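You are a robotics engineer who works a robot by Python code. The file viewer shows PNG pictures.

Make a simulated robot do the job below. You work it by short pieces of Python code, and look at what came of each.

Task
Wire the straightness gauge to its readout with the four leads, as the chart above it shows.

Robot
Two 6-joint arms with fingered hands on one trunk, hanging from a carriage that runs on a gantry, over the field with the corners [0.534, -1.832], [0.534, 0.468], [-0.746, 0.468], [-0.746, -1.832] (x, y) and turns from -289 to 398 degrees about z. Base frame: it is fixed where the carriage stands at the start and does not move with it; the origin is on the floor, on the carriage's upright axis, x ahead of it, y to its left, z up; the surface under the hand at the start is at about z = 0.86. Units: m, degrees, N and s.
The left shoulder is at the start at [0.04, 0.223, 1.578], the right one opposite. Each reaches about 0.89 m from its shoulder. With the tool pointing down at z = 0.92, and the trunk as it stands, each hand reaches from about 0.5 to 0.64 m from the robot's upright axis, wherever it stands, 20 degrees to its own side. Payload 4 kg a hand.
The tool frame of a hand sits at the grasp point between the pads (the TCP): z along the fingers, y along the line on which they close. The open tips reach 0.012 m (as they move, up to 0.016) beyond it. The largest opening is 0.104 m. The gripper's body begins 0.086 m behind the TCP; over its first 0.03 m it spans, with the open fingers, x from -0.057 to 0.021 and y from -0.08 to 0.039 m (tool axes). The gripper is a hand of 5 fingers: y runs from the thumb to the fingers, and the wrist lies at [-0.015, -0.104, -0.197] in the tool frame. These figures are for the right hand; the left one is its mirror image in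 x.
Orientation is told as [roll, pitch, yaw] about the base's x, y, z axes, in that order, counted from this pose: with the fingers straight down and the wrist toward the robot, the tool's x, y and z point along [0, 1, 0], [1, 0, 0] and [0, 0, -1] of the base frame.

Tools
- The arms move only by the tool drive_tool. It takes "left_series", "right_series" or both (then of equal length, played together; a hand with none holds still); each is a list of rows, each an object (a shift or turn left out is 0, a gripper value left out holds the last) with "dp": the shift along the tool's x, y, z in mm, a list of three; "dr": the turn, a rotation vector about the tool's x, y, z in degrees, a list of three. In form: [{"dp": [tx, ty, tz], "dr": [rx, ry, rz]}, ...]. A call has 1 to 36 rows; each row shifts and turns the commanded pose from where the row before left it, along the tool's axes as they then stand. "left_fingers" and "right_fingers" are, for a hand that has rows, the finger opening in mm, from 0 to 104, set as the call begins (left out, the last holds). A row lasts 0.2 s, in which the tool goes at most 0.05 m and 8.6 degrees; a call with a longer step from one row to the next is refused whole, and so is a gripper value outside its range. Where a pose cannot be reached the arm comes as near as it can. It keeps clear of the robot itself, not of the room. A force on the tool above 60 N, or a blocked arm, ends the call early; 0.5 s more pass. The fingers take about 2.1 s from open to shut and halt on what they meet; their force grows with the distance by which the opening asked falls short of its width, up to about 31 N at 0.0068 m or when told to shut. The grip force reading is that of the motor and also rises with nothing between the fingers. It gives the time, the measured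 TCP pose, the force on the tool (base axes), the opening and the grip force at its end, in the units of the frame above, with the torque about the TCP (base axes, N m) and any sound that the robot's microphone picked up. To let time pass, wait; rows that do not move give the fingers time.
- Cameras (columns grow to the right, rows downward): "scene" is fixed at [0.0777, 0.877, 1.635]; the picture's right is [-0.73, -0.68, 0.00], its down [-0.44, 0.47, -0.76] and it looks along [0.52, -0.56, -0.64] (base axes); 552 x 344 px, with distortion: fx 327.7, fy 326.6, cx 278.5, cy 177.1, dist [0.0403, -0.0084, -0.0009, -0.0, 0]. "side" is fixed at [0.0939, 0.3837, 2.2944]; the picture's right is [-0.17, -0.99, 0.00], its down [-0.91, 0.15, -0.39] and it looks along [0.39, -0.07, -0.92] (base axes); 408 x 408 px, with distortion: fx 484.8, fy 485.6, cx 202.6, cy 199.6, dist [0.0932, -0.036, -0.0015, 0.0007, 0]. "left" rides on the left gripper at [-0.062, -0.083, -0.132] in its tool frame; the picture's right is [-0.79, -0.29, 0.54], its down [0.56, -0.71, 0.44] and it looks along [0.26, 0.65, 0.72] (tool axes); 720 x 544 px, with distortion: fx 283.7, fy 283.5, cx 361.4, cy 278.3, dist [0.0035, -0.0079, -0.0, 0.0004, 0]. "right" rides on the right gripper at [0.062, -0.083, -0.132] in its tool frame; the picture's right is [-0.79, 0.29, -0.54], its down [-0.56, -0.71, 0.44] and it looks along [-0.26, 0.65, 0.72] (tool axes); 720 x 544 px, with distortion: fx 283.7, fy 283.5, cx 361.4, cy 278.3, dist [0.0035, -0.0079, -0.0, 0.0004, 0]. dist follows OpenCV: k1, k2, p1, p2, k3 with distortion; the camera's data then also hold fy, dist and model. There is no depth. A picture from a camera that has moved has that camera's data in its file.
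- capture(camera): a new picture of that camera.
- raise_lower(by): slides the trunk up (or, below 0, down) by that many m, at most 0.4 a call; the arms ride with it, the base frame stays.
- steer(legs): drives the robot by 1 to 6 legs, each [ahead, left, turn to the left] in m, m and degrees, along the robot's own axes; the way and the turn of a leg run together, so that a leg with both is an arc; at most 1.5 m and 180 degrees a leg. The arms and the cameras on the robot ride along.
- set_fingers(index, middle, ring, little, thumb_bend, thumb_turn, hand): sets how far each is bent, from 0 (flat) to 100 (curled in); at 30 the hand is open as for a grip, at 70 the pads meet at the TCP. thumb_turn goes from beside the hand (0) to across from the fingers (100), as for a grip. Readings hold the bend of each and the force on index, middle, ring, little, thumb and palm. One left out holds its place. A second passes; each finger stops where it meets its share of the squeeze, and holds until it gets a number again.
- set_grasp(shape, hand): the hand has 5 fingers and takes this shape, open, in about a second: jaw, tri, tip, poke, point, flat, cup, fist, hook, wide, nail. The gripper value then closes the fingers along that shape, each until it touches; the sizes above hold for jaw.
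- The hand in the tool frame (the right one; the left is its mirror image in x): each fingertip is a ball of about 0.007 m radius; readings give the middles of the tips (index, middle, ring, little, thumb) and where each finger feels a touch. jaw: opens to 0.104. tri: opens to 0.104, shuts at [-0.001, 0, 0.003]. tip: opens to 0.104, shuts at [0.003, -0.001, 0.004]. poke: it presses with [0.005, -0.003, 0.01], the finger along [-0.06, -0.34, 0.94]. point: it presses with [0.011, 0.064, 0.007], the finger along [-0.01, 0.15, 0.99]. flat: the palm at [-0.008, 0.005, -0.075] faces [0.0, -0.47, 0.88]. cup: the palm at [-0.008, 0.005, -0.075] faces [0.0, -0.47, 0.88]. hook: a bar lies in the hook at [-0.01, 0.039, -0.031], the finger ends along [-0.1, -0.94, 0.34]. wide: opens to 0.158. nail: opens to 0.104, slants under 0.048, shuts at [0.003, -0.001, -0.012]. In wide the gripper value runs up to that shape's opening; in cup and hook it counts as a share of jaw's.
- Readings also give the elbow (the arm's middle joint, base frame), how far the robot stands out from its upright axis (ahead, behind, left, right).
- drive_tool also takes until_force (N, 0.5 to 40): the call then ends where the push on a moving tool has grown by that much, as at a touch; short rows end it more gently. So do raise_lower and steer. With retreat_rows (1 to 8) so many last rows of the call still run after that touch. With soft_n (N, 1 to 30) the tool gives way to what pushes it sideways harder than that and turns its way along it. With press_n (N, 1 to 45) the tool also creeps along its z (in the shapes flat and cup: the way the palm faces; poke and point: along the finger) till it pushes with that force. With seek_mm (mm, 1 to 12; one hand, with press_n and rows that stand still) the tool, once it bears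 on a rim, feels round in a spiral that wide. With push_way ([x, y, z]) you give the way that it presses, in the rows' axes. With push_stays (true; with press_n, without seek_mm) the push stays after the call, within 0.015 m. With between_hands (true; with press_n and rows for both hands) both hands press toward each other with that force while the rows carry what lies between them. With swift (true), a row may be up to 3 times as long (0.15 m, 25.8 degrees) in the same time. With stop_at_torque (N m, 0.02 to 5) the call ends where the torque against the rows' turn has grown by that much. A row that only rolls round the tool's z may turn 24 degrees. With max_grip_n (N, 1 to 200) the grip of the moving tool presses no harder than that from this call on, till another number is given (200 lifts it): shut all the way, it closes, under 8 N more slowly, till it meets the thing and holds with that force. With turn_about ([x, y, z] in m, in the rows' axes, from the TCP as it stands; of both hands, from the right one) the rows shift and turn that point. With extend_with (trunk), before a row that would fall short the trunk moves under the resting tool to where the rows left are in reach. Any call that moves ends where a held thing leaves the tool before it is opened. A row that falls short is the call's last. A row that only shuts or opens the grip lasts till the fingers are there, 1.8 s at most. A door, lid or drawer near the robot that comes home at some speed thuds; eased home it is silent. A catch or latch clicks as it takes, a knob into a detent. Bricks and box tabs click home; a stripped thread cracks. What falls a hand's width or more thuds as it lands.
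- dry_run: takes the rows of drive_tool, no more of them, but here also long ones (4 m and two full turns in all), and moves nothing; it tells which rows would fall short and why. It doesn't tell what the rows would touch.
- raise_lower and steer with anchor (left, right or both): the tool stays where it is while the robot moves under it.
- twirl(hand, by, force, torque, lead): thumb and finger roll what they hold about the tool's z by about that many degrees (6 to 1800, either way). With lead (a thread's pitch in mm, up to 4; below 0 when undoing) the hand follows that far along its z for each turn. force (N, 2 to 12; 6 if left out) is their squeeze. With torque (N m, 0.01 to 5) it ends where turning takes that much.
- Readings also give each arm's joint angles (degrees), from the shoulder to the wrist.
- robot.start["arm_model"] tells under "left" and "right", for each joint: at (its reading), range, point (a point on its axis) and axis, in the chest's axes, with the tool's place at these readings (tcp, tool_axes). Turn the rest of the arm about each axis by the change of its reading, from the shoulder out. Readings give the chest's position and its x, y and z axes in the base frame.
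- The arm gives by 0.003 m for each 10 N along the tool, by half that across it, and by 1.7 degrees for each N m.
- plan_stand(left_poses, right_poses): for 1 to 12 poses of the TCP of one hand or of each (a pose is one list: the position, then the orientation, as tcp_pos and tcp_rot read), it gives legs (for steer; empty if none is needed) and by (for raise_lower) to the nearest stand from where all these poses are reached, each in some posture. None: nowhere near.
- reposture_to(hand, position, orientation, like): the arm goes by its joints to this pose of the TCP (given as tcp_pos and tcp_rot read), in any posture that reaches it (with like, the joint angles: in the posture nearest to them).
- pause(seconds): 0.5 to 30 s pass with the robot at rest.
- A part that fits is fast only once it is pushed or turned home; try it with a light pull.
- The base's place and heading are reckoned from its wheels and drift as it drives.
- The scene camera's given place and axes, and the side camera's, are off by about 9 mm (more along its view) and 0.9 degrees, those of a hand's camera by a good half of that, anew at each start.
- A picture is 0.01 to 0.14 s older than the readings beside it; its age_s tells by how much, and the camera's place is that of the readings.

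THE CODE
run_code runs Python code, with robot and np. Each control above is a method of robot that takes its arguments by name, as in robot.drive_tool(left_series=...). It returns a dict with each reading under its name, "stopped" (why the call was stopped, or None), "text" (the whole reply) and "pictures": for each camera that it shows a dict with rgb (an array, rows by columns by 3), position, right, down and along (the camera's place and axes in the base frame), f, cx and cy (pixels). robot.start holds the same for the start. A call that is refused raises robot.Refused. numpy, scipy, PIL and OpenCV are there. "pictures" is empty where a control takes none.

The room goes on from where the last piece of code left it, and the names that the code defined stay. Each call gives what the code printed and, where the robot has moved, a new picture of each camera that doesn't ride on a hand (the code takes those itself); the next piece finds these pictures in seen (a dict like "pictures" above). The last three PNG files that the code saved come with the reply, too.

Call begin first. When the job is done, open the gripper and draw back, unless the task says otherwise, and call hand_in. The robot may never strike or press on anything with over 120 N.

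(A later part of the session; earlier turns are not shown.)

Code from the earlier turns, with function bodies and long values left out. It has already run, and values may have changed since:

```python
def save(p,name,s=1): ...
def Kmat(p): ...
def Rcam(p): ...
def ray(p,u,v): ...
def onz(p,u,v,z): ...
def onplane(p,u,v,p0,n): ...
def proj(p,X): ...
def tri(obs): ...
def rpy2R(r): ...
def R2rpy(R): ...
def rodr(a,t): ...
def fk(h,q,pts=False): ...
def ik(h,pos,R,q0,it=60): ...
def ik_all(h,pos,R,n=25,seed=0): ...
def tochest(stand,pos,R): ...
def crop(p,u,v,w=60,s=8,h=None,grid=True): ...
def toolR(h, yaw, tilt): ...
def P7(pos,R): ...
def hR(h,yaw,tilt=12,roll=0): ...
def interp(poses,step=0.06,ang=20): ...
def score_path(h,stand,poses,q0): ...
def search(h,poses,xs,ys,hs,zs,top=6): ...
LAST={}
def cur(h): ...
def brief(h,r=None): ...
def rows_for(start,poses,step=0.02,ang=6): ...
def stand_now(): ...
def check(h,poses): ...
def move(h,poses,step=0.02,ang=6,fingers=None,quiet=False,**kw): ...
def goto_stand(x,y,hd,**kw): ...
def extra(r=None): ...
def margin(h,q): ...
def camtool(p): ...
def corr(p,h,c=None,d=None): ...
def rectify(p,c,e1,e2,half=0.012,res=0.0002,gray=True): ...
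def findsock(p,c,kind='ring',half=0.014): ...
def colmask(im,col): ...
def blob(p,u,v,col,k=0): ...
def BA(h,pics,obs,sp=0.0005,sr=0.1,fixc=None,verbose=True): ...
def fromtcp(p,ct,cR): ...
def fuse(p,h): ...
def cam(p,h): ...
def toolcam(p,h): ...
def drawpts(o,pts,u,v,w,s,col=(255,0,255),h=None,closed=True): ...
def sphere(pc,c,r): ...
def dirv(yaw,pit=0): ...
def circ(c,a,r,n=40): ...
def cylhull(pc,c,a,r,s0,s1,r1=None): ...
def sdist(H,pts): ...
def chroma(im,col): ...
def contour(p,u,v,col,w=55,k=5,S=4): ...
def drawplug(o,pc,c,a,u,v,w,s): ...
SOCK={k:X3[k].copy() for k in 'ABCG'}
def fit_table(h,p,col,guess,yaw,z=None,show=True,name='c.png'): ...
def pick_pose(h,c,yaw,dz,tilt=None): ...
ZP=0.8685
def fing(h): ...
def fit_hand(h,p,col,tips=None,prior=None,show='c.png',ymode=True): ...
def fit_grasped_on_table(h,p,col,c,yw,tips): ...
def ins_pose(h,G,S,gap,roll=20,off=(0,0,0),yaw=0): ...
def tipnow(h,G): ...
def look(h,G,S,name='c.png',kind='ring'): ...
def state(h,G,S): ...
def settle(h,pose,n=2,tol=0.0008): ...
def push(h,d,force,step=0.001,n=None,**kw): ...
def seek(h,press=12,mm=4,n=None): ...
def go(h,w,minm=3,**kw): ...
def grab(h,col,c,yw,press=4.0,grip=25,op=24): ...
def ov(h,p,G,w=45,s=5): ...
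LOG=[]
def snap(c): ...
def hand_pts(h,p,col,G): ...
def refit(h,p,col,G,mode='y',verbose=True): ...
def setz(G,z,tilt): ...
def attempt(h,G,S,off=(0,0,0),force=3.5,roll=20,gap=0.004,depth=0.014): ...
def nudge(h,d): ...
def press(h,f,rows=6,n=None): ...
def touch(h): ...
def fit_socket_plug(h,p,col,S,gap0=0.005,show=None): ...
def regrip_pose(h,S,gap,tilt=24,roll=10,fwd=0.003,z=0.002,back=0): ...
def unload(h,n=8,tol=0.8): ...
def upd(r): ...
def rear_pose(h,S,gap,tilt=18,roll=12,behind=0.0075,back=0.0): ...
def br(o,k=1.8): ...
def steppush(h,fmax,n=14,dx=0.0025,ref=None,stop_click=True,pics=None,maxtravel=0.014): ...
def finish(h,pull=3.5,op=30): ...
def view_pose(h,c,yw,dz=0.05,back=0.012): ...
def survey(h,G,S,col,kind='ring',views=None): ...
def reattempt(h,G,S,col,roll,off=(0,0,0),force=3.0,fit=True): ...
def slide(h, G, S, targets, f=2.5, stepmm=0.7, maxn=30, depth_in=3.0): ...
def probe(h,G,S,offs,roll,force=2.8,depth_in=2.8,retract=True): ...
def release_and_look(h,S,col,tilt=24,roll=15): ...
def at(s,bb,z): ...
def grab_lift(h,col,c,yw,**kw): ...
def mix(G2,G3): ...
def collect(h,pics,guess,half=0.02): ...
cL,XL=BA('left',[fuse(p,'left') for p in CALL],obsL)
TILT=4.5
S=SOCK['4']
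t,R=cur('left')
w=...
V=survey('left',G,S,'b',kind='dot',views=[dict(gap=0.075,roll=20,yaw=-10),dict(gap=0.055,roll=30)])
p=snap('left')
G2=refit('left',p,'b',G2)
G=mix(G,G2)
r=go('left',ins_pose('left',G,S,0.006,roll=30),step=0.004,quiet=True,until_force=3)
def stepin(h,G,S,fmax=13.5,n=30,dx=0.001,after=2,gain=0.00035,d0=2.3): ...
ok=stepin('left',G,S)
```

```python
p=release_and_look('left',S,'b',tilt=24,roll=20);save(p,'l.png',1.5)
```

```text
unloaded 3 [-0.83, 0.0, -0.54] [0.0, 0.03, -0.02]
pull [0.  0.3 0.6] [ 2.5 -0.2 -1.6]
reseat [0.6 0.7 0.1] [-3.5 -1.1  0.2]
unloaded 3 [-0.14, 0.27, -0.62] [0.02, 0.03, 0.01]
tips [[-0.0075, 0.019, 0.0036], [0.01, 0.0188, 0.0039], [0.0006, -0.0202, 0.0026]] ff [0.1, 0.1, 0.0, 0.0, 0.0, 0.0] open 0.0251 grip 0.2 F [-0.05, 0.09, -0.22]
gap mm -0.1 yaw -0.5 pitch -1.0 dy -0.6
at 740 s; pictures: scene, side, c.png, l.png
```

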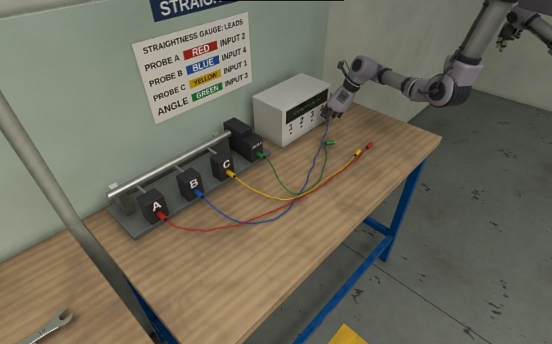

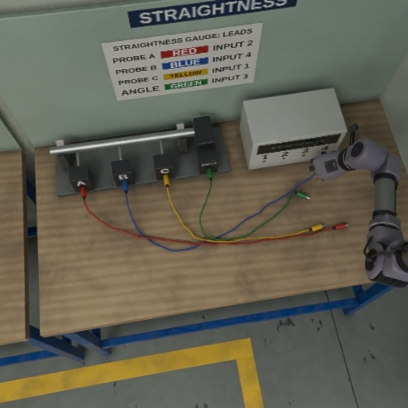

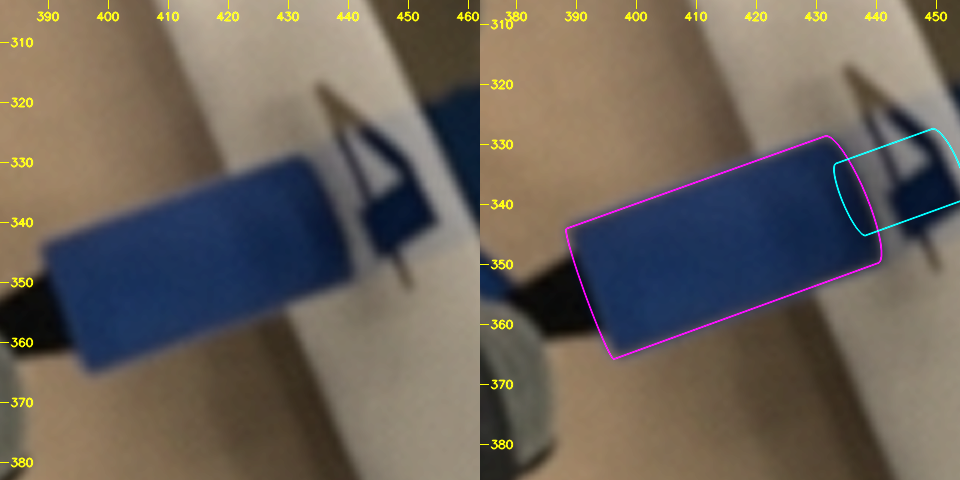

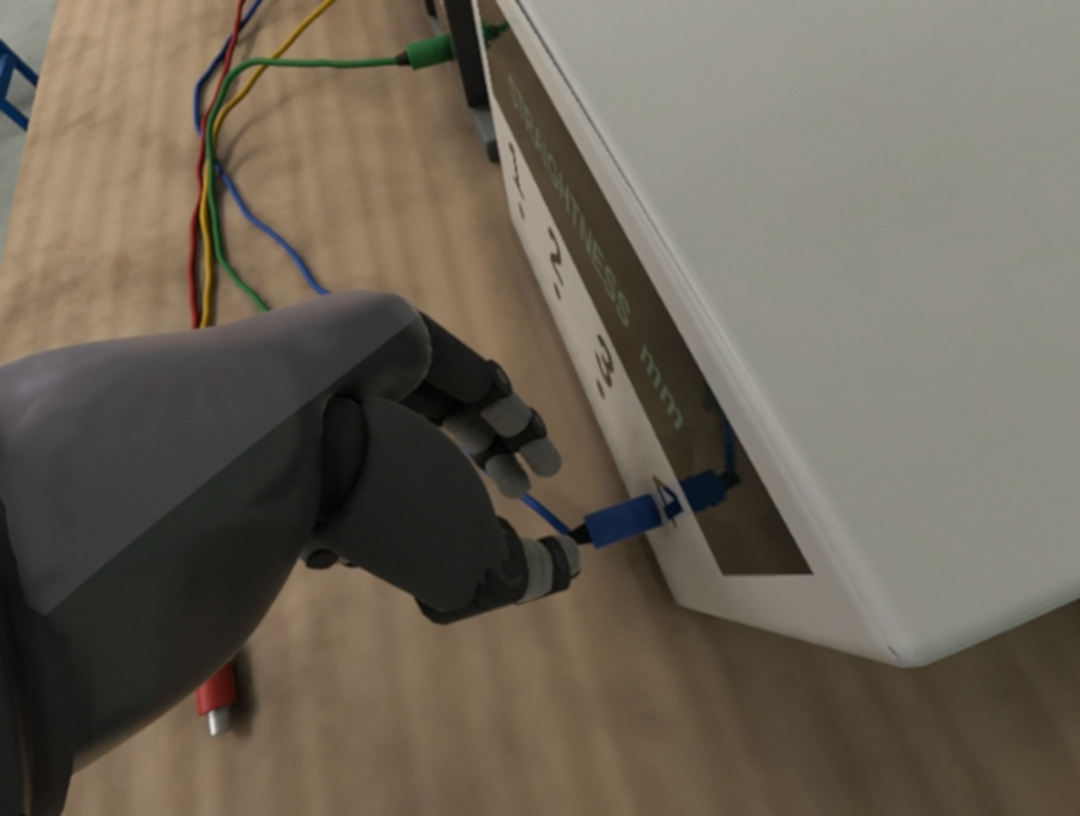

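```python
c,yw=np.array([*XL['g'][:2],ZP]),-122
w=[(np.array([0.68,-0.10,0.985]),hR('left',-20,10,10)),(np.array([0.65,-0.05,0.98]),hR('left',-80,4,0)),view_pose('left',c,yw,0.09,0.02),view_pose('left',c,yw,0.06,0.03)]
print(check('left',w+[pick_pose('left',c,yw,0.002)]))
go('left',w,step=0.015,ang=4,fingers=24,quiet=True);upd(robot.pause(seconds=0.6))
p=snap('left');c,yw=fit_table('left',p,'g',c,yw);save(p,'l.png',1.5)
```

```text
(np.float64(28.36608596910088), array([-17.,  33.,   0.,  81.,  60., -33., -32.]))
plug g [ 0.6538 -0.0349  0.8685] -125.8 res 0.21
at 749 s; pictures: scene, side, c.png, l.png
```

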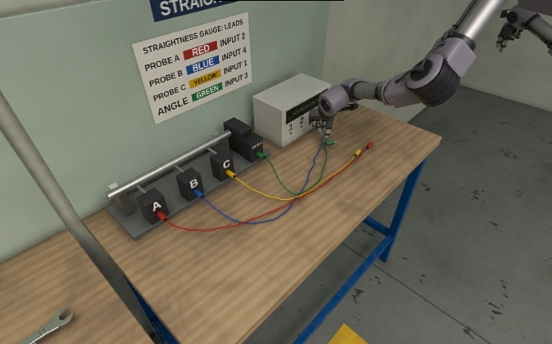

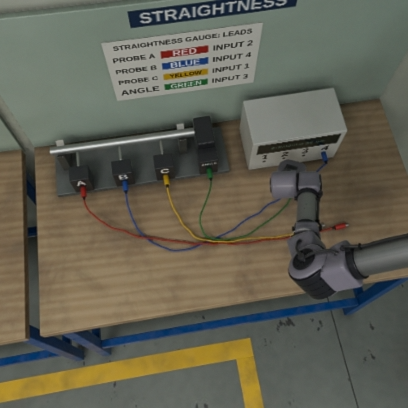

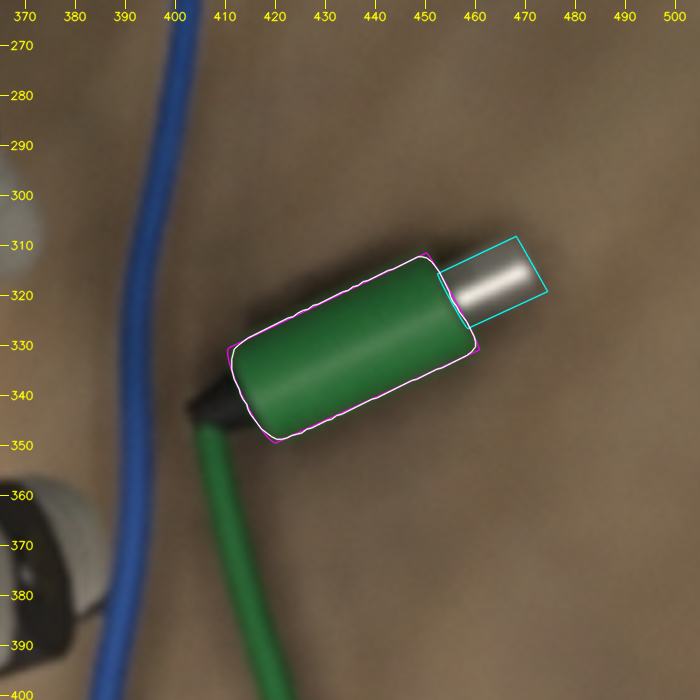

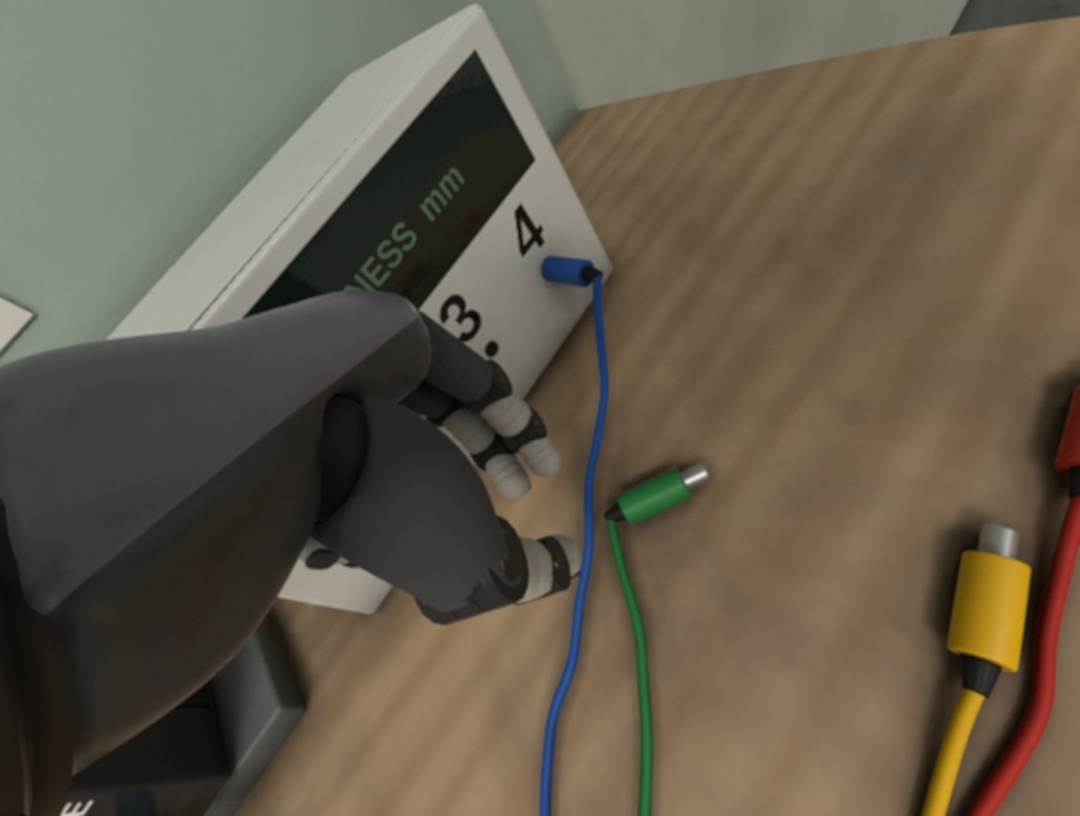

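```python
pc=cam(p,'left');a=dirv(yw);b=np.array([-a[1],a[0],0])
print('blue',[tuple(((onz(pc,*uv,0.865)-c)@np.c_[a,b]*1000).round(1)) for uv in [(402,262),(398,285),(394,305),(392,325),(392,345),(391,370)]])
print('green',[tuple(((onz(pc,*uv,0.866)-c)@np.c_[a,b]*1000).round(1)) for uv in [(407,348),(410,365),(415,382),(420,398)]])
```

```text
blue [(np.float64(-2.1), np.float64(75.1)), (np.float64(-13.5), np.float64(54.5)), (np.float64(-23.0), np.float64(38.1)), (np.float64(-30.4), np.float64(21.9)), (np.float64(-35.7), np.float64(6.0)), (np.float64(-42.6), np.float64(-11.9))]
green [(np.float64(-24.9), np.float64(-1.9)), (np.float64(-27.1), np.float64(-14.7)), (np.float64(-27.8), np.float64(-27.1)), (np.float64(-28.3), np.float64(-38.1))]
at 749 s; pictures: none, as the robot has not moved
```

```python
FWD=0.0026
G=grab_lift('left','g',c,yw,press=4.5)
```

```text
on table c [-0.1  1.  13.4] axis yaw 0.6 tilt 4.4 tip [-28.1   1.3  15.6] dists [np.float64(20.7), np.float64(19.9), np.float64(23.8)]
left joints allow a turn about the tool's z of: [70.0, -190.0]
stopped in row 6 (left hand): the force on the tool changed by as much as was asked; the commanded pose now lies on the row's line, as far along as the tool got
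left pos [0.6582, -0.0317, 0.8742] rot [-4.8, 0.1, -35.5] F [-1.0, 0.1, 2.6] T [-0.02, -0.01, -0.02] open 0.0249 grip 0.1 q [-15.0, 34.3, 0.0, 79.4, 64.7, -35.7, -37.7] stopped: stopped in row 6 (left hand): the force on the tool changed by as much as was asked; the commanded pose now lies on the row's line, as far along as the tool got
tips [[-0.0075, 0.019, 0.0036], [0.0095, 0.0187, 0.0046], [0.0006, -0.0202, 0.0026]] ff [0.0, 5.1, 0.1, 0.0, 0.0, 0.0] open 0.0248 grip 0.0 F [-0.78, -1.01, 3.82]
left pos [0.6587, -0.0321, 0.8727] rot [-4.7, -0.4, -35.1] F [-0.5, 0.4, 4.6] T [-0.01, -0.06, 0.0] open 0.0248 grip 0.0 q [-15.2, 34.2, 0.0, 79.5, 64.7, -35.1, -37.8] stopped: None
tips [[-0.0067, 0.0113, 0.0041], [0.0093, 0.0109, 0.0036], [0.0003, -0.0134, 0.0031]] ff [12.6, 13.7, 0.0, 0.1, 24.7, 0.1] open 0.0088 grip 25.1 F [0.04, -0.53, 3.16]
left pos [0.6584, -0.0322, 0.8729] rot [-4.8, 0.0, -35.2] F [-0.2, -0.4, 1.1] T [-0.05, 0.0, -0.01] open 0.0088 grip 25.1 q [-15.0, 34.2, 0.0, 79.2, 64.8, -35.3, -38.0] stopped: None
left joints allow a turn about the tool's z of: [70.0, -190.0]
on table c [-2.6 -1.2  4.6] axis yaw 1.3 tilt 4.8 tip [-30.5  -0.5   7. ] dists [np.float64(12.4), np.float64(12.3), np.float64(12.2)]
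touch [[-0.0057, 0.007, 0.0042], [0.0101, 0.0068, 0.0038], None, None, [-0.0004, -0.0092, 0.0027]]
left pos [0.6567, -0.0317, 0.8998] rot [-4.8, 0.0, -35.2] F [-0.5, 0.2, -0.7] T [0.0, -0.02, 0.02] open 0.0082 grip 25.4 q [-18.9, 37.3, 0.0, 86.4, 61.9, -35.5, -30.2] stopped: None
   err mm [-1.7  0.5 -3.1] deg 0.0
tips [[-0.0067, 0.0113, 0.0041], [0.0102, 0.0112, 0.0034], [0.0003, -0.0134, 0.0031]] ff [12.4, 12.0, 0.0, 0.0, 24.2, 0.0] open 0.0082 grip 24.7 F [-0.05, 0.01, -0.5]
touch [[-0.006, 0.0075, 0.0034], [0.0094, 0.0066, 0.0032], None, None, [0.0, -0.0088, 0.0024]]
refit y c [-3.2 -1.4  4.6] yaw 1.9 tilt 4.8 tip [-31.1  -0.5   7. ] px 0.16
at 761 s; pictures: scene, side, s.png
```

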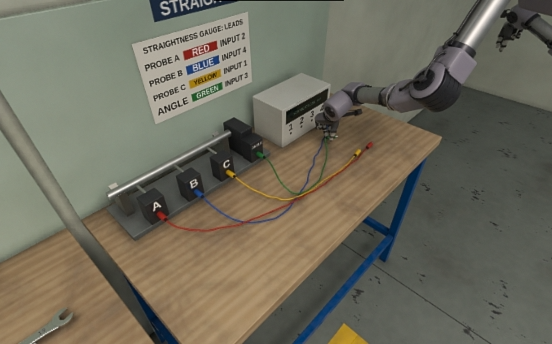

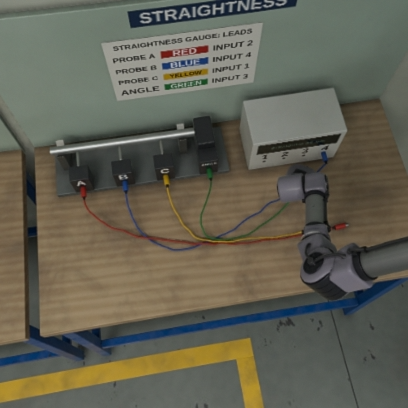

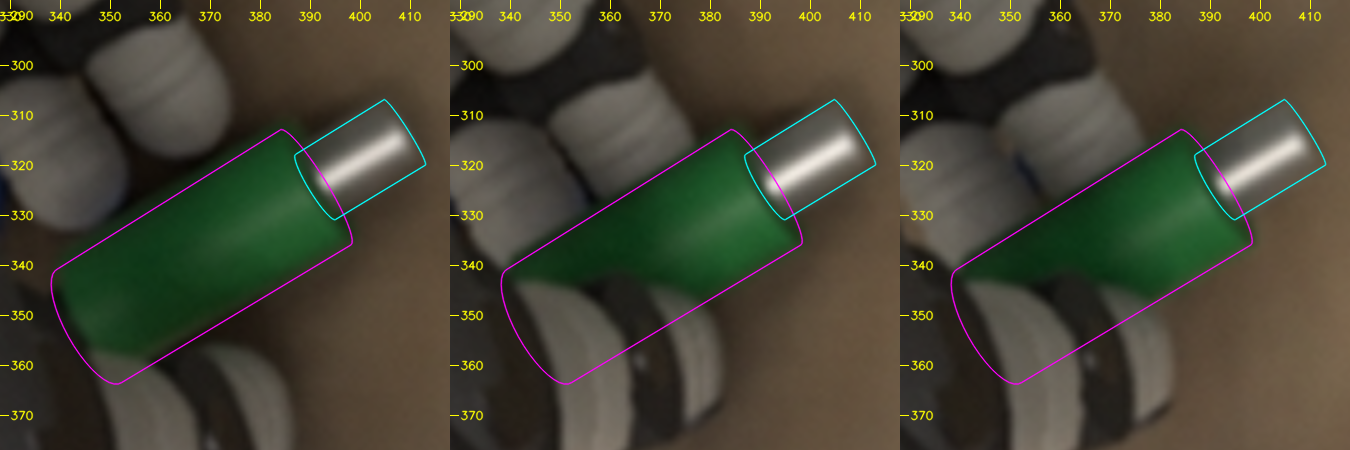

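```python
def bring(h,G,S,col,w0,roll=30):
    sg=1 if h=='right' else -1
    w=w0+[ins_pose(h,G,S,0.075,roll=20,yaw=10*sg,off=(0,0,0.012))]
    print(check(h,w+[ins_pose(h,G,S,0.05,roll=roll),ins_pose(h,G,S,-0.022,roll=roll)]))
    go(h,w,step=0.01,ang=3.5,quiet=True);upd(robot.pause(seconds=0.5));p0=snap(h);uv,mx,X=findsock(cam(p0,h),S,'dot',0.014);print('socket',X,round(mx,2),'planned',S)
    G=refit(h,p0,col,G)
    r=go(h,[ins_pose(h,G,S,0.05,roll=roll,off=(0,0,0.004)),ins_pose(h,G,S,0.028,roll=roll)],step=0.006,ang=3,quiet=True);upd(robot.pause(seconds=0.5));p=snap(h);G=refit(h,p,col,G);fing(h);touch(h)
    save(np.hstack([p0['rgb'],p['rgb']]),'l.png');save(br(ov(h,p,G,45,6),1.4),'c.png')
    return G
G=setz(G,0.0038,4.5);G=refit('left',LOG[-1],'g',G);S=SOCK['3'];t,R=cur('left')
G=bring('left',G,S,'g',[(t+[-0.005,0,0.035],R),(np.array([0.655,-0.05,0.94]),hR('left',-65,TILT,0))])
```

```text
refit y c [-3.4 -2.   3.8] yaw 1.9 tilt 4.5 tip [-31.3  -1.    6. ] px 0.2
(np.float64(35.635176940815626), array([ 11.,  22.,   0.,  64.,  14., -75., 105.]))
socket [ 0.7741 -0.0622  0.9058] 0.97 planned [ 0.7741 -0.0616  0.9096]
refit y c [-3.2 -1.4  3.8] yaw 1.4 tilt 4.5 tip [-31.1  -0.7   6. ] px 0.46
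refit y c [-3.  -0.9  3.8] yaw -1.5 tilt 4.5 tip [-30.9  -1.6   6. ] px 2.25
tips [[-0.0067, 0.0113, 0.0041], [0.0102, 0.0112, 0.0034], [0.0003, -0.0134, 0.0031]] ff [12.1, 11.7, 0.1, 0.0, 23.9, 0.1] open 0.0081 grip 24.7 F [0.09, -0.23, -0.18]
touch [[-0.006, 0.0069, 0.0046], [0.0096, 0.0074, 0.0034], None, None, [0.0002, -0.0085, 0.0035]]
at 773 s; pictures: scene, side, l.png, c.png
```

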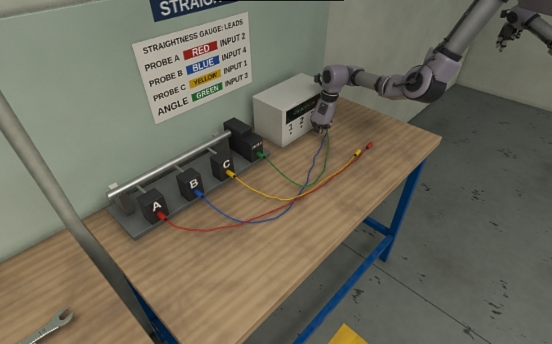

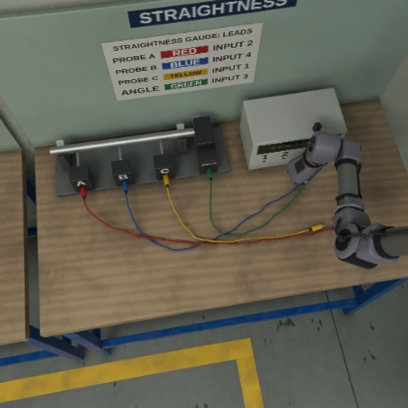

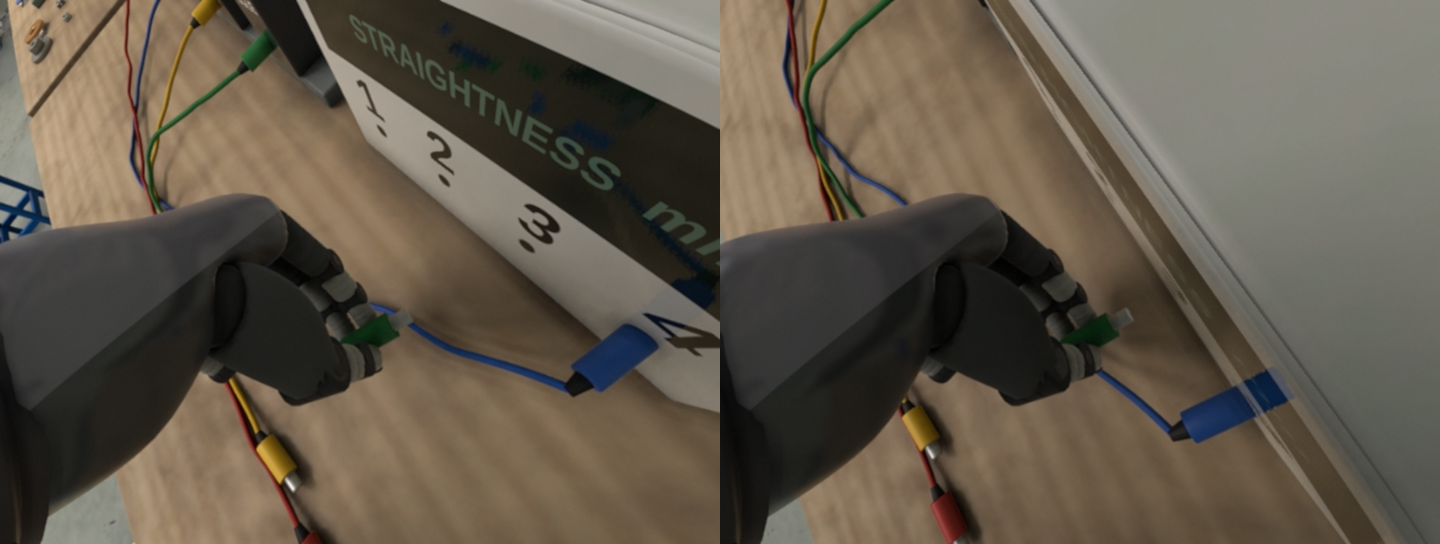

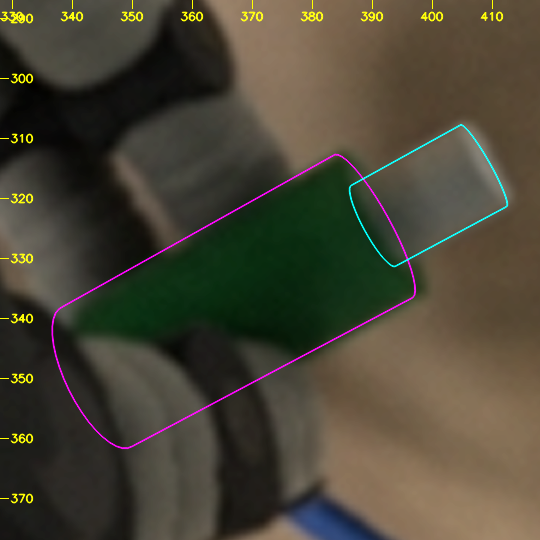

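```python
def mkG(h,c,yaw,tilt):
    a=np.array([1 if h=='right' else -1,np.tan(np.radians(yaw)),np.tan(np.radians(tilt))]);return np.array(c)/1000,a/np.linalg.norm(a)
G=mkG('left',(-3.9,-1.5,3.8),1.5,4.5);save(br(ov('left',LOG[-1],G,45,6),1.6),'c.png')
r=go('left',ins_pose('left',G,S,0.006,roll=30),step=0.004,quiet=True,until_force=3);upd(robot.pause(seconds=0.5));state('left',G,S)
if not r['stopped']:
    ok=probe('left',G,S,[(0.5,0.5),(0.5,1.9),(0.5,-0.9),(-0.9,0.5),(1.9,0.5)],30,depth_in=1.2);print(ok)
```

```text
tip-socket mm [-6.4  1.9  2.3] ang [ 0.2 -0.2] F [-0.12, -0.43, -0.1] [-0.8, 0.0, -0.6] T [0.0, -0.02, 0.0] ff [12.1, 12.4, 0.0, 0.0, 24.4, 0.1]
(0.5, 0.5) start [-3.3  0.   0.2] end [-0.3 -0.4 -1.6] F [-0.9 -0.1 -0.2] op 0.008
(0.5, 1.9) start [-4.8  1.2  1.7] end [ 2.5 -0.5  1.8] F [-2.8  0.2  0.2] op 0.008
True
at 784 s; pictures: scene, side, c.png
```

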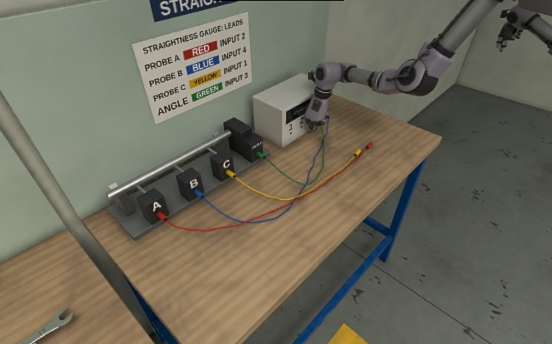

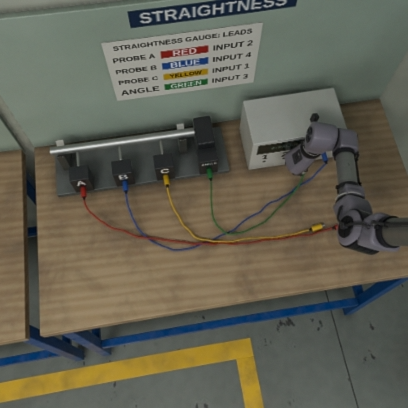

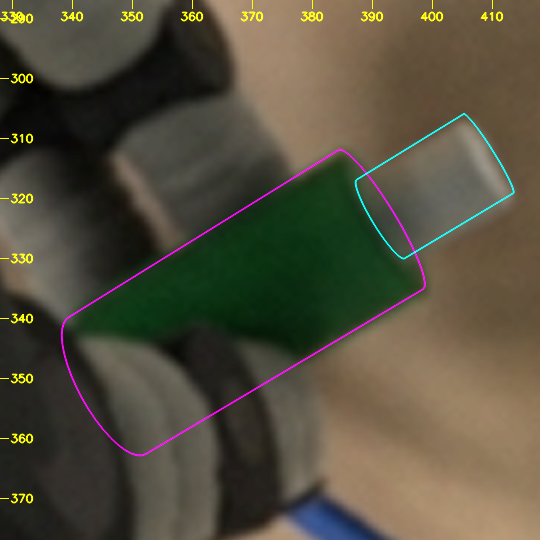

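```python
ok=stepin('left',G,S,fmax=14,d0=3.0);print(ok);touch('left')
```

```text
0 [ 2.7 -0.8  1.7] [-4.  -0.5  0.9] [-0.02, -0.03, -0.06] 0.0076 [12.1, 11.9, 25.0, 0.0] 
1 [5.2 1.1 1.8] [-3.4 -0.4  0.8] [0.01, -0.03, -0.03] 0.0075 [12.3, 11.8, 25.1, 0.0] 
2 [5.6 1.5 2.2] [-4.2 -0.3  0.6] [0.01, -0.02, -0.01] 0.0075 [12.0, 11.9, 24.9, 0.0] 
3 [6.1 1.  1.4] [-5.  -0.6  0.2] [0.0, 0.0, -0.03] 0.0075 [12.2, 11.9, 24.8, 0.0] 
4 [6.5 1.3 1.5] [-4.8  0.5 -0. ] [0.0, 0.0, -0.01] 0.0069 [12.2, 12.7, 24.8, 0.0] 
5 [6.8 0.2 0.7] [-5.8  0.3  0.7] [0.01, 0.02, -0.01] 0.0069 [12.4, 12.8, 25.1, 0.1] 
6 [7.2 0.4 0.5] [-7.4  0.4  1.1] [-0.04, 0.02, -0.05] 0.0069 [12.2, 12.1, 25.5, 0.0] 
7 [7.2 0.5 0.9] [-7.4 -0.3  1.1] [-0.02, -0.01, -0.02] 0.0068 [12.2, 12.1, 25.4, 0.0] 
8 [7.5 1.3 1. ] [-9.1 -0.2  0.8] [-0.01, 0.01, -0.03] 0.0068 [12.1, 12.2, 25.3, 0.0] 
9 [7.8 1.4 1. ] [-9.9 -0.2  0.8] [-0.02, 0.03, -0.03] 0.0068 [12.1, 12.3, 25.4, 0.0] 
10 [9.  0.6 1. ] [-10.9   0.3   0.9] [-0.07, -0.03, -0.05] 0.0068 [12.2, 12.0, 25.2, 0.1] 
>>>  heard: snap
11 [10.7  0.7  3.3] [-9.1 -0.5  0.7] [0.01, 0.0, -0.07] 0.0069 [12.3, 11.3, 24.3, 0.0] 
12 [12.  -0.4  2.3] [-9.1 -0.4  0.1] [-0.02, 0.01, -0.02] 0.007 [12.6, 11.5, 24.4, 0.0] 
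13 [12.  -0.8  1.4] [-9.1 -0.5  0.9] [0.0, 0.02, -0.03] 0.0071 [12.2, 12.7, 26.0, 0.1] 
True
touch [[-0.0059, 0.0074, 0.0051], [0.0101, 0.0074, 0.003], None, None, [0.0012, -0.0093, 0.003]]
at 797 s; pictures: scene, side
```

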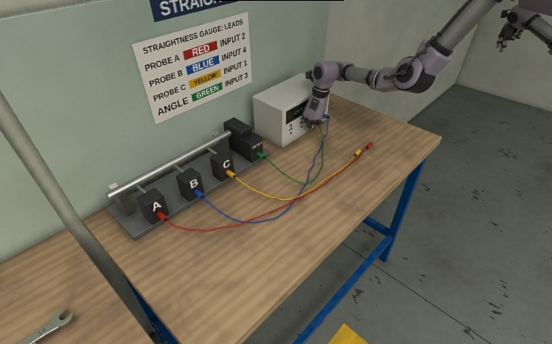

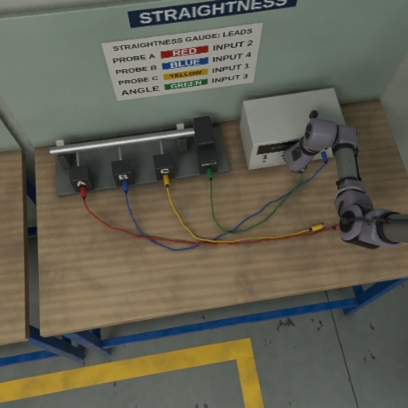

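```python
p=release_and_look('left',S,'g',tilt=24,roll=20)
c,yw=np.array([*XL['r'][:2],ZP]),-92
w=[(np.array([0.68,-0.06,0.985]),hR('left',-20,10,10)),(np.array([0.60,-0.05,0.97]),hR('left',-60,4,0)),view_pose('left',c,yw,0.07,0.13)]
go('left',w,step=0.015,ang=4,fingers=24,quiet=True);upd(robot.pause(seconds=0.6))
p=snap('left');cr,ywr=fit_table('left',p,'r',c,yw,show=False);cy,ywy=fit_table('left',p,'y',[0.541,-0.057],-88,show=False);save(p,'l.png',1.5)
```

```text
unloaded 3 [-0.55, -0.42, -0.12] [0.02, 0.0, -0.02]
pull [0.1 1.  1.2] [ 2.9 -0.4 -0.4]
reseat [1.1 0.8 0.2] [-4.7  0.8  0.1]
unloaded 3 [0.69, -1.04, -0.66] [0.0, 0.01, -0.02]
tips [[-0.0068, 0.0199, 0.0044], [0.0104, 0.0188, 0.0043], [-0.0001, -0.0201, 0.0032]] ff [0.0, 0.0, 0.0, 0.0, 0.0, 0.1] open 0.0244 grip 0.1 F [0.23, -0.21, 0.25]
gap mm 0.5 yaw -0.2 pitch 2.0 dy -1.1
left pos [0.5336, 0.0098, 0.9391] rot [-4.1, 0.0, -2.4] F [-0.2, -0.6, -0.8] T [0.0, -0.01, -0.04] open 0.0244 grip 0.0 q [-49.8, 36.3, 0.0, 101.4, -12.9, -19.6, 66.0] stopped: None
   err mm [1.4 2.7 0.6] deg 0.57
plug r [ 0.5318 -0.124   0.8685] -86.3 res 0.68
plug y [ 0.5399 -0.052   0.8685] -80.0 res 0.27
at 822 s; pictures: scene, side, c.png, l.png
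```

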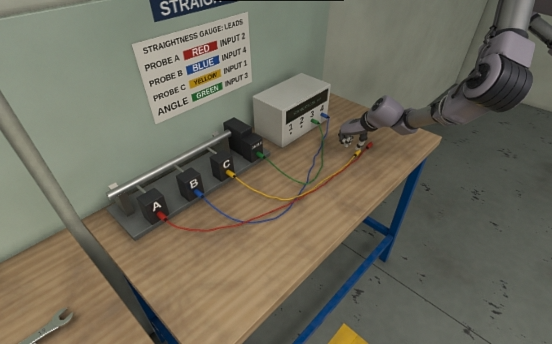

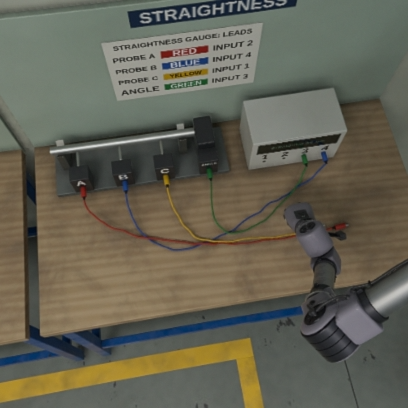

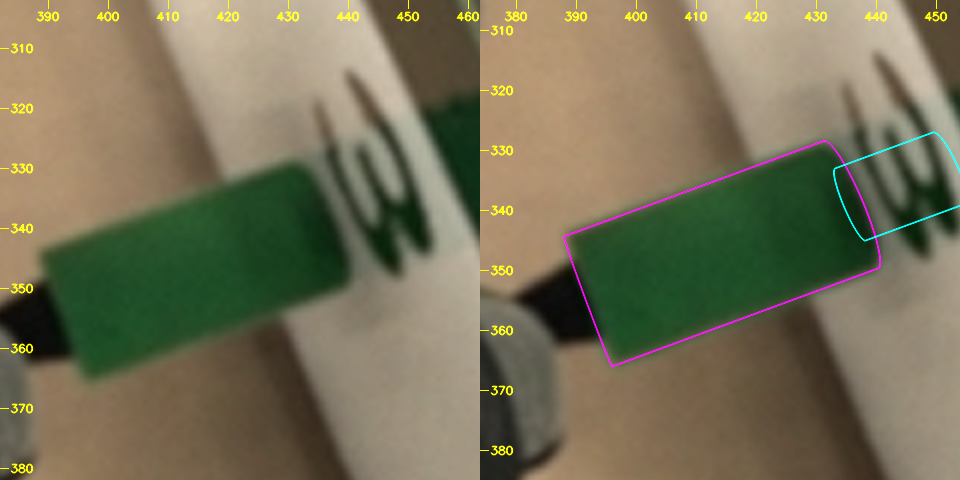

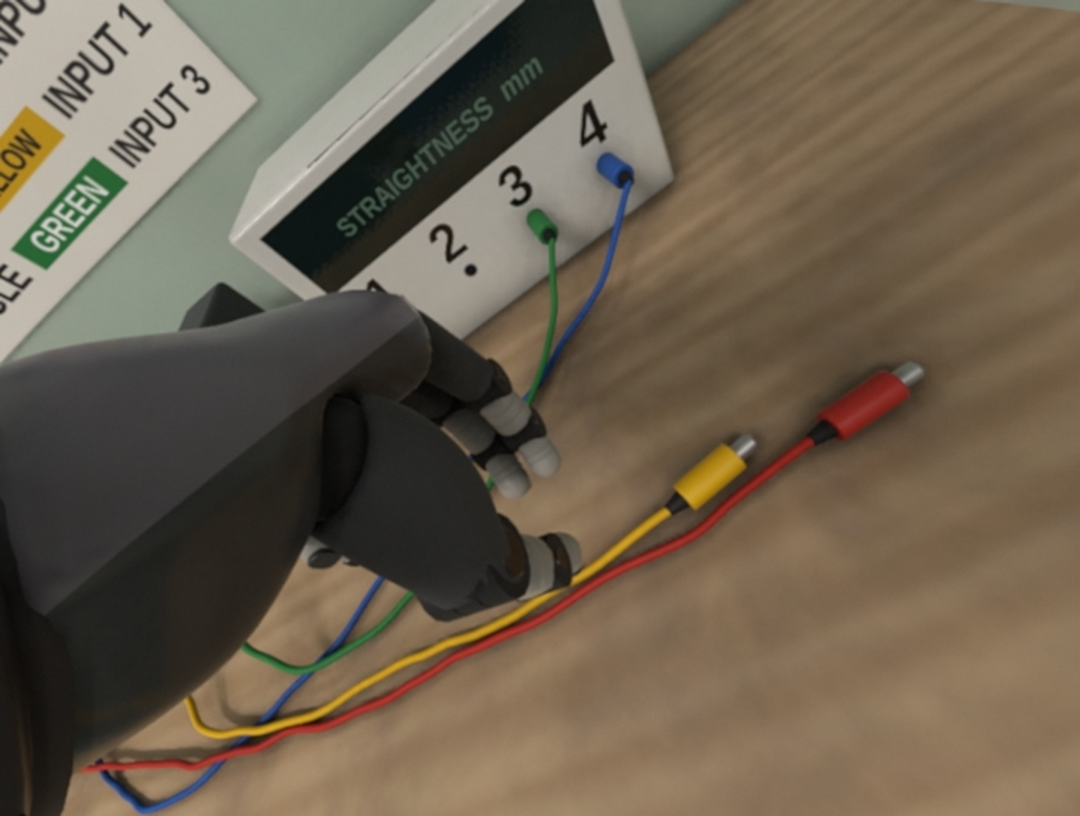

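```python
c,yw=cr,ywr
go('left',view_pose('left',c,yw),step=0.015,ang=4,quiet=True);upd(robot.pause(seconds=0.6))
p=snap('left');c,yw=fit_table('left',p,'r',c,yw)
FWD=0.003
G=grab_lift('left','r',c,yw,press=4.5)
```

```text
left pos [0.5255, -0.1101, 0.9213] rot [-4.6, -0.1, 3.9] F [-0.6, -0.4, -0.5] T [-0.01, 0.02, -0.04] open 0.0244 grip 0.0 q [-38.7, 9.1, 0.0, 106.3, -15.9, -34.4, 45.0] stopped: None
   err mm [-1.3 -0.4  2.8] deg 0.22
plug r [ 0.5315 -0.1255  0.8685] -86.0 res 0.32
on table c [ 0.  -2.  11.3] axis yaw -0.4 tilt 4.7 tip [-27.9  -2.2  13.6] dists [np.float64(23.2), np.float64(21.6), np.float64(19.9)]
left joints allow a turn about the tool's z of: [190.0, -150.0]
stopped in row 8 (left hand): the force on the tool changed by as much as was asked; the commanded pose now lies on the row's line, as far along as the tool got
left pos [0.5306, -0.1199, 0.8733] rot [-4.1, 0.2, 3.3] F [-0.4, 0.5, 0.7] T [0.03, -0.05, 0.02] open 0.0245 grip 0.0 q [-33.2, 6.2, 0.0, 94.3, -19.5, -28.1, 45.5] stopped: stopped in row 8 (left hand): the force on the tool changed by as much as was asked; the commanded pose now lies on the row's line, as far along as the tool got
tips [[-0.0068, 0.0199, 0.0044], [0.0103, 0.0184, 0.0036], [-0.0001, -0.0201, 0.0032]] ff [0.0, 3.4, 0.1, 0.0, 0.0, 0.0] open 0.0254 grip 0.2 F [0.4, 0.22, 2.52]
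left pos [0.5316, -0.1198, 0.8722] rot [-4.1, 0.1, 3.4] F [-0.1, 0.0, 3.7] T [0.05, -0.07, -0.03] open 0.0254 grip 0.2 q [-33.2, 6.1, 0.0, 94.0, -19.9, -27.7, 45.8] stopped: None
tips [[-0.0068, 0.0131, 0.0023], [0.0103, 0.0117, 0.0022], [-0.0004, -0.0126, 0.0024]] ff [12.0, 15.5, 0.1, 0.0, 24.4, 0.0] open 0.0111 grip 24.8 F [1.05, 0.11, 3.92]
left pos [0.5317, -0.1196, 0.8718] rot [-4.1, -0.1, 3.3] F [0.6, -0.1, 4.0] T [0.07, -0.04, -0.02] open 0.0111 grip 24.8 q [-33.2, 6.1, 0.0, 93.7, -20.4, -27.3, 46.2] stopped: None
left joints allow a turn about the tool's z of: [190.0, -150.0]
on table c [-3.3  0.2  3.5] axis yaw 4.1 tilt 4.1 tip [-31.1   2.2   5.5] dists [np.float64(12.7), np.float64(12.5), np.float64(12.6)]
touch [[-0.0068, 0.009, 0.0032], [0.0111, 0.0075, 0.0052], None, None, [0.0002, -0.0068, 0.003]]
left pos [0.5299, -0.121, 0.8993] rot [-4.1, 0.1, 3.5] F [0.0, 0.1, -0.1] T [0.0, -0.02, -0.01] open 0.011 grip 25.1 q [-35.6, 6.6, 0.0, 101.1, -17.4, -32.3, 43.5] stopped: None
   err mm [-1.8 -1.4 -2.5] deg 0.28
tips [[-0.0068, 0.0131, 0.0023], [0.0103, 0.0117, 0.0022], [-0.0004, -0.0126, 0.0024]] ff [12.0, 12.1, 0.0, 0.1, 24.0, 0.0] open 0.011 grip 24.7 F [-0.24, 0.14, -0.37]
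touch [[-0.007, 0.009, 0.0027], [0.01, 0.0079, 0.0029], None, None, [-0.0002, -0.0057, 0.003]]
refit y c [-3.8  0.3  3.5] yaw 3.3 tilt 4.1 tip [-31.7   1.9   5.5] px 0.14
at 837 s; pictures: scene, side, c.png, s.png
```

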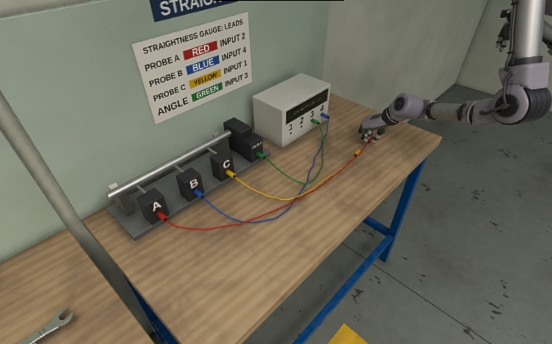

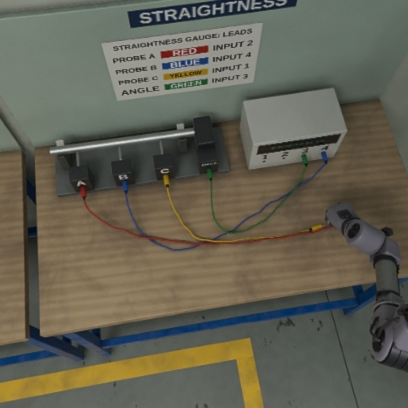

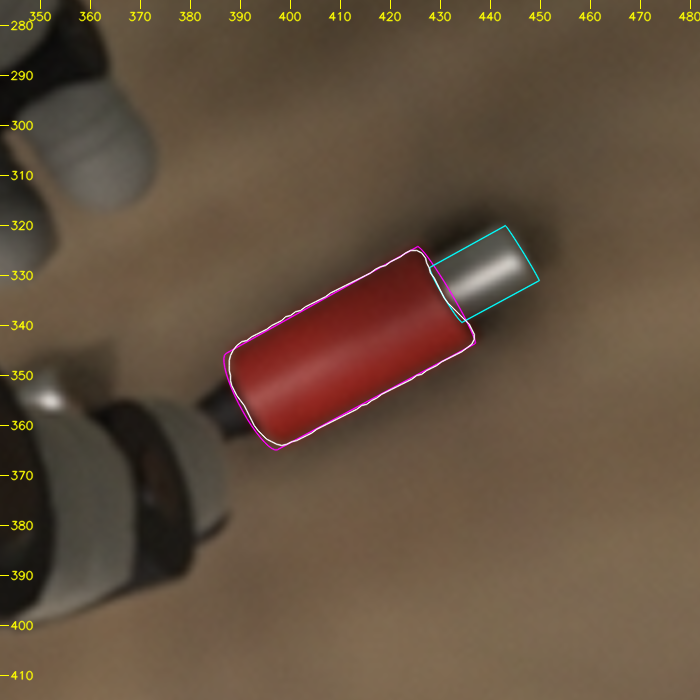

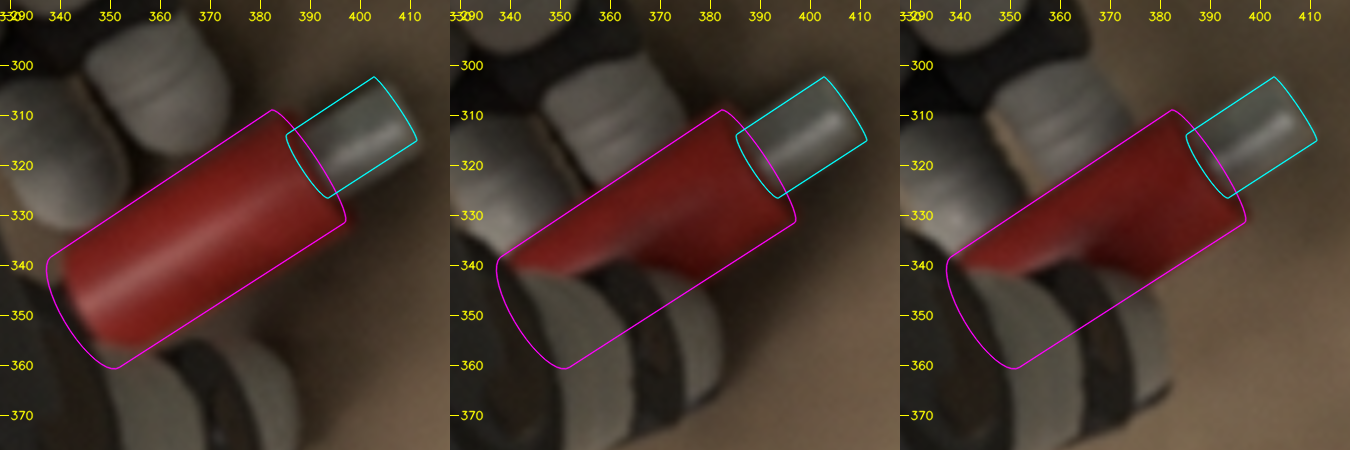

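```python
S=SOCK['2'];t,R=cur('left');G=setz(G,0.0033,3.5);G=refit('left',LOG[-1],'r',G)
G=bring('left',G,S,'r',[(np.array([0.535,-0.10,0.975]),R),(np.array([0.61,-0.035,0.975]),hR('left',-45,TILT,10))])
```

```text
refit y c [-3.8  0.1  3.3] yaw 2.9 tilt 3.5 tip [-31.7   1.6   5. ] px 0.14
(np.float64(24.398350584931315), array([ 11.,  28.,   0.,  60.,  21., -71.,  99.]))
socket [0.7741 0.0025 0.9062] 0.98 planned [0.7741 0.0035 0.9096]
refit y c [-3.9  0.3  3.3] yaw 2.0 tilt 3.5 tip [-31.8   1.3   5. ] px 0.21
refit y c [-4.2  0.1  3.3] yaw 2.5 tilt 3.5 tip [-32.1   1.4   5. ] px 0.14
tips [[-0.0076, 0.0128, 0.0036], [0.0103, 0.0117, 0.0022], [0.0005, -0.0116, 0.0031]] ff [12.3, 11.6, 0.1, 0.0, 23.6, 0.0] open 0.0106 grip 25.9 F [-0.26, 0.13, -0.47]
touch [[-0.0073, 0.0084, 0.0033], [0.0101, 0.0087, 0.0028], None, None, [0.0001, -0.007, 0.0027]]
at 847 s; pictures: scene, side, l.png, c.png
```

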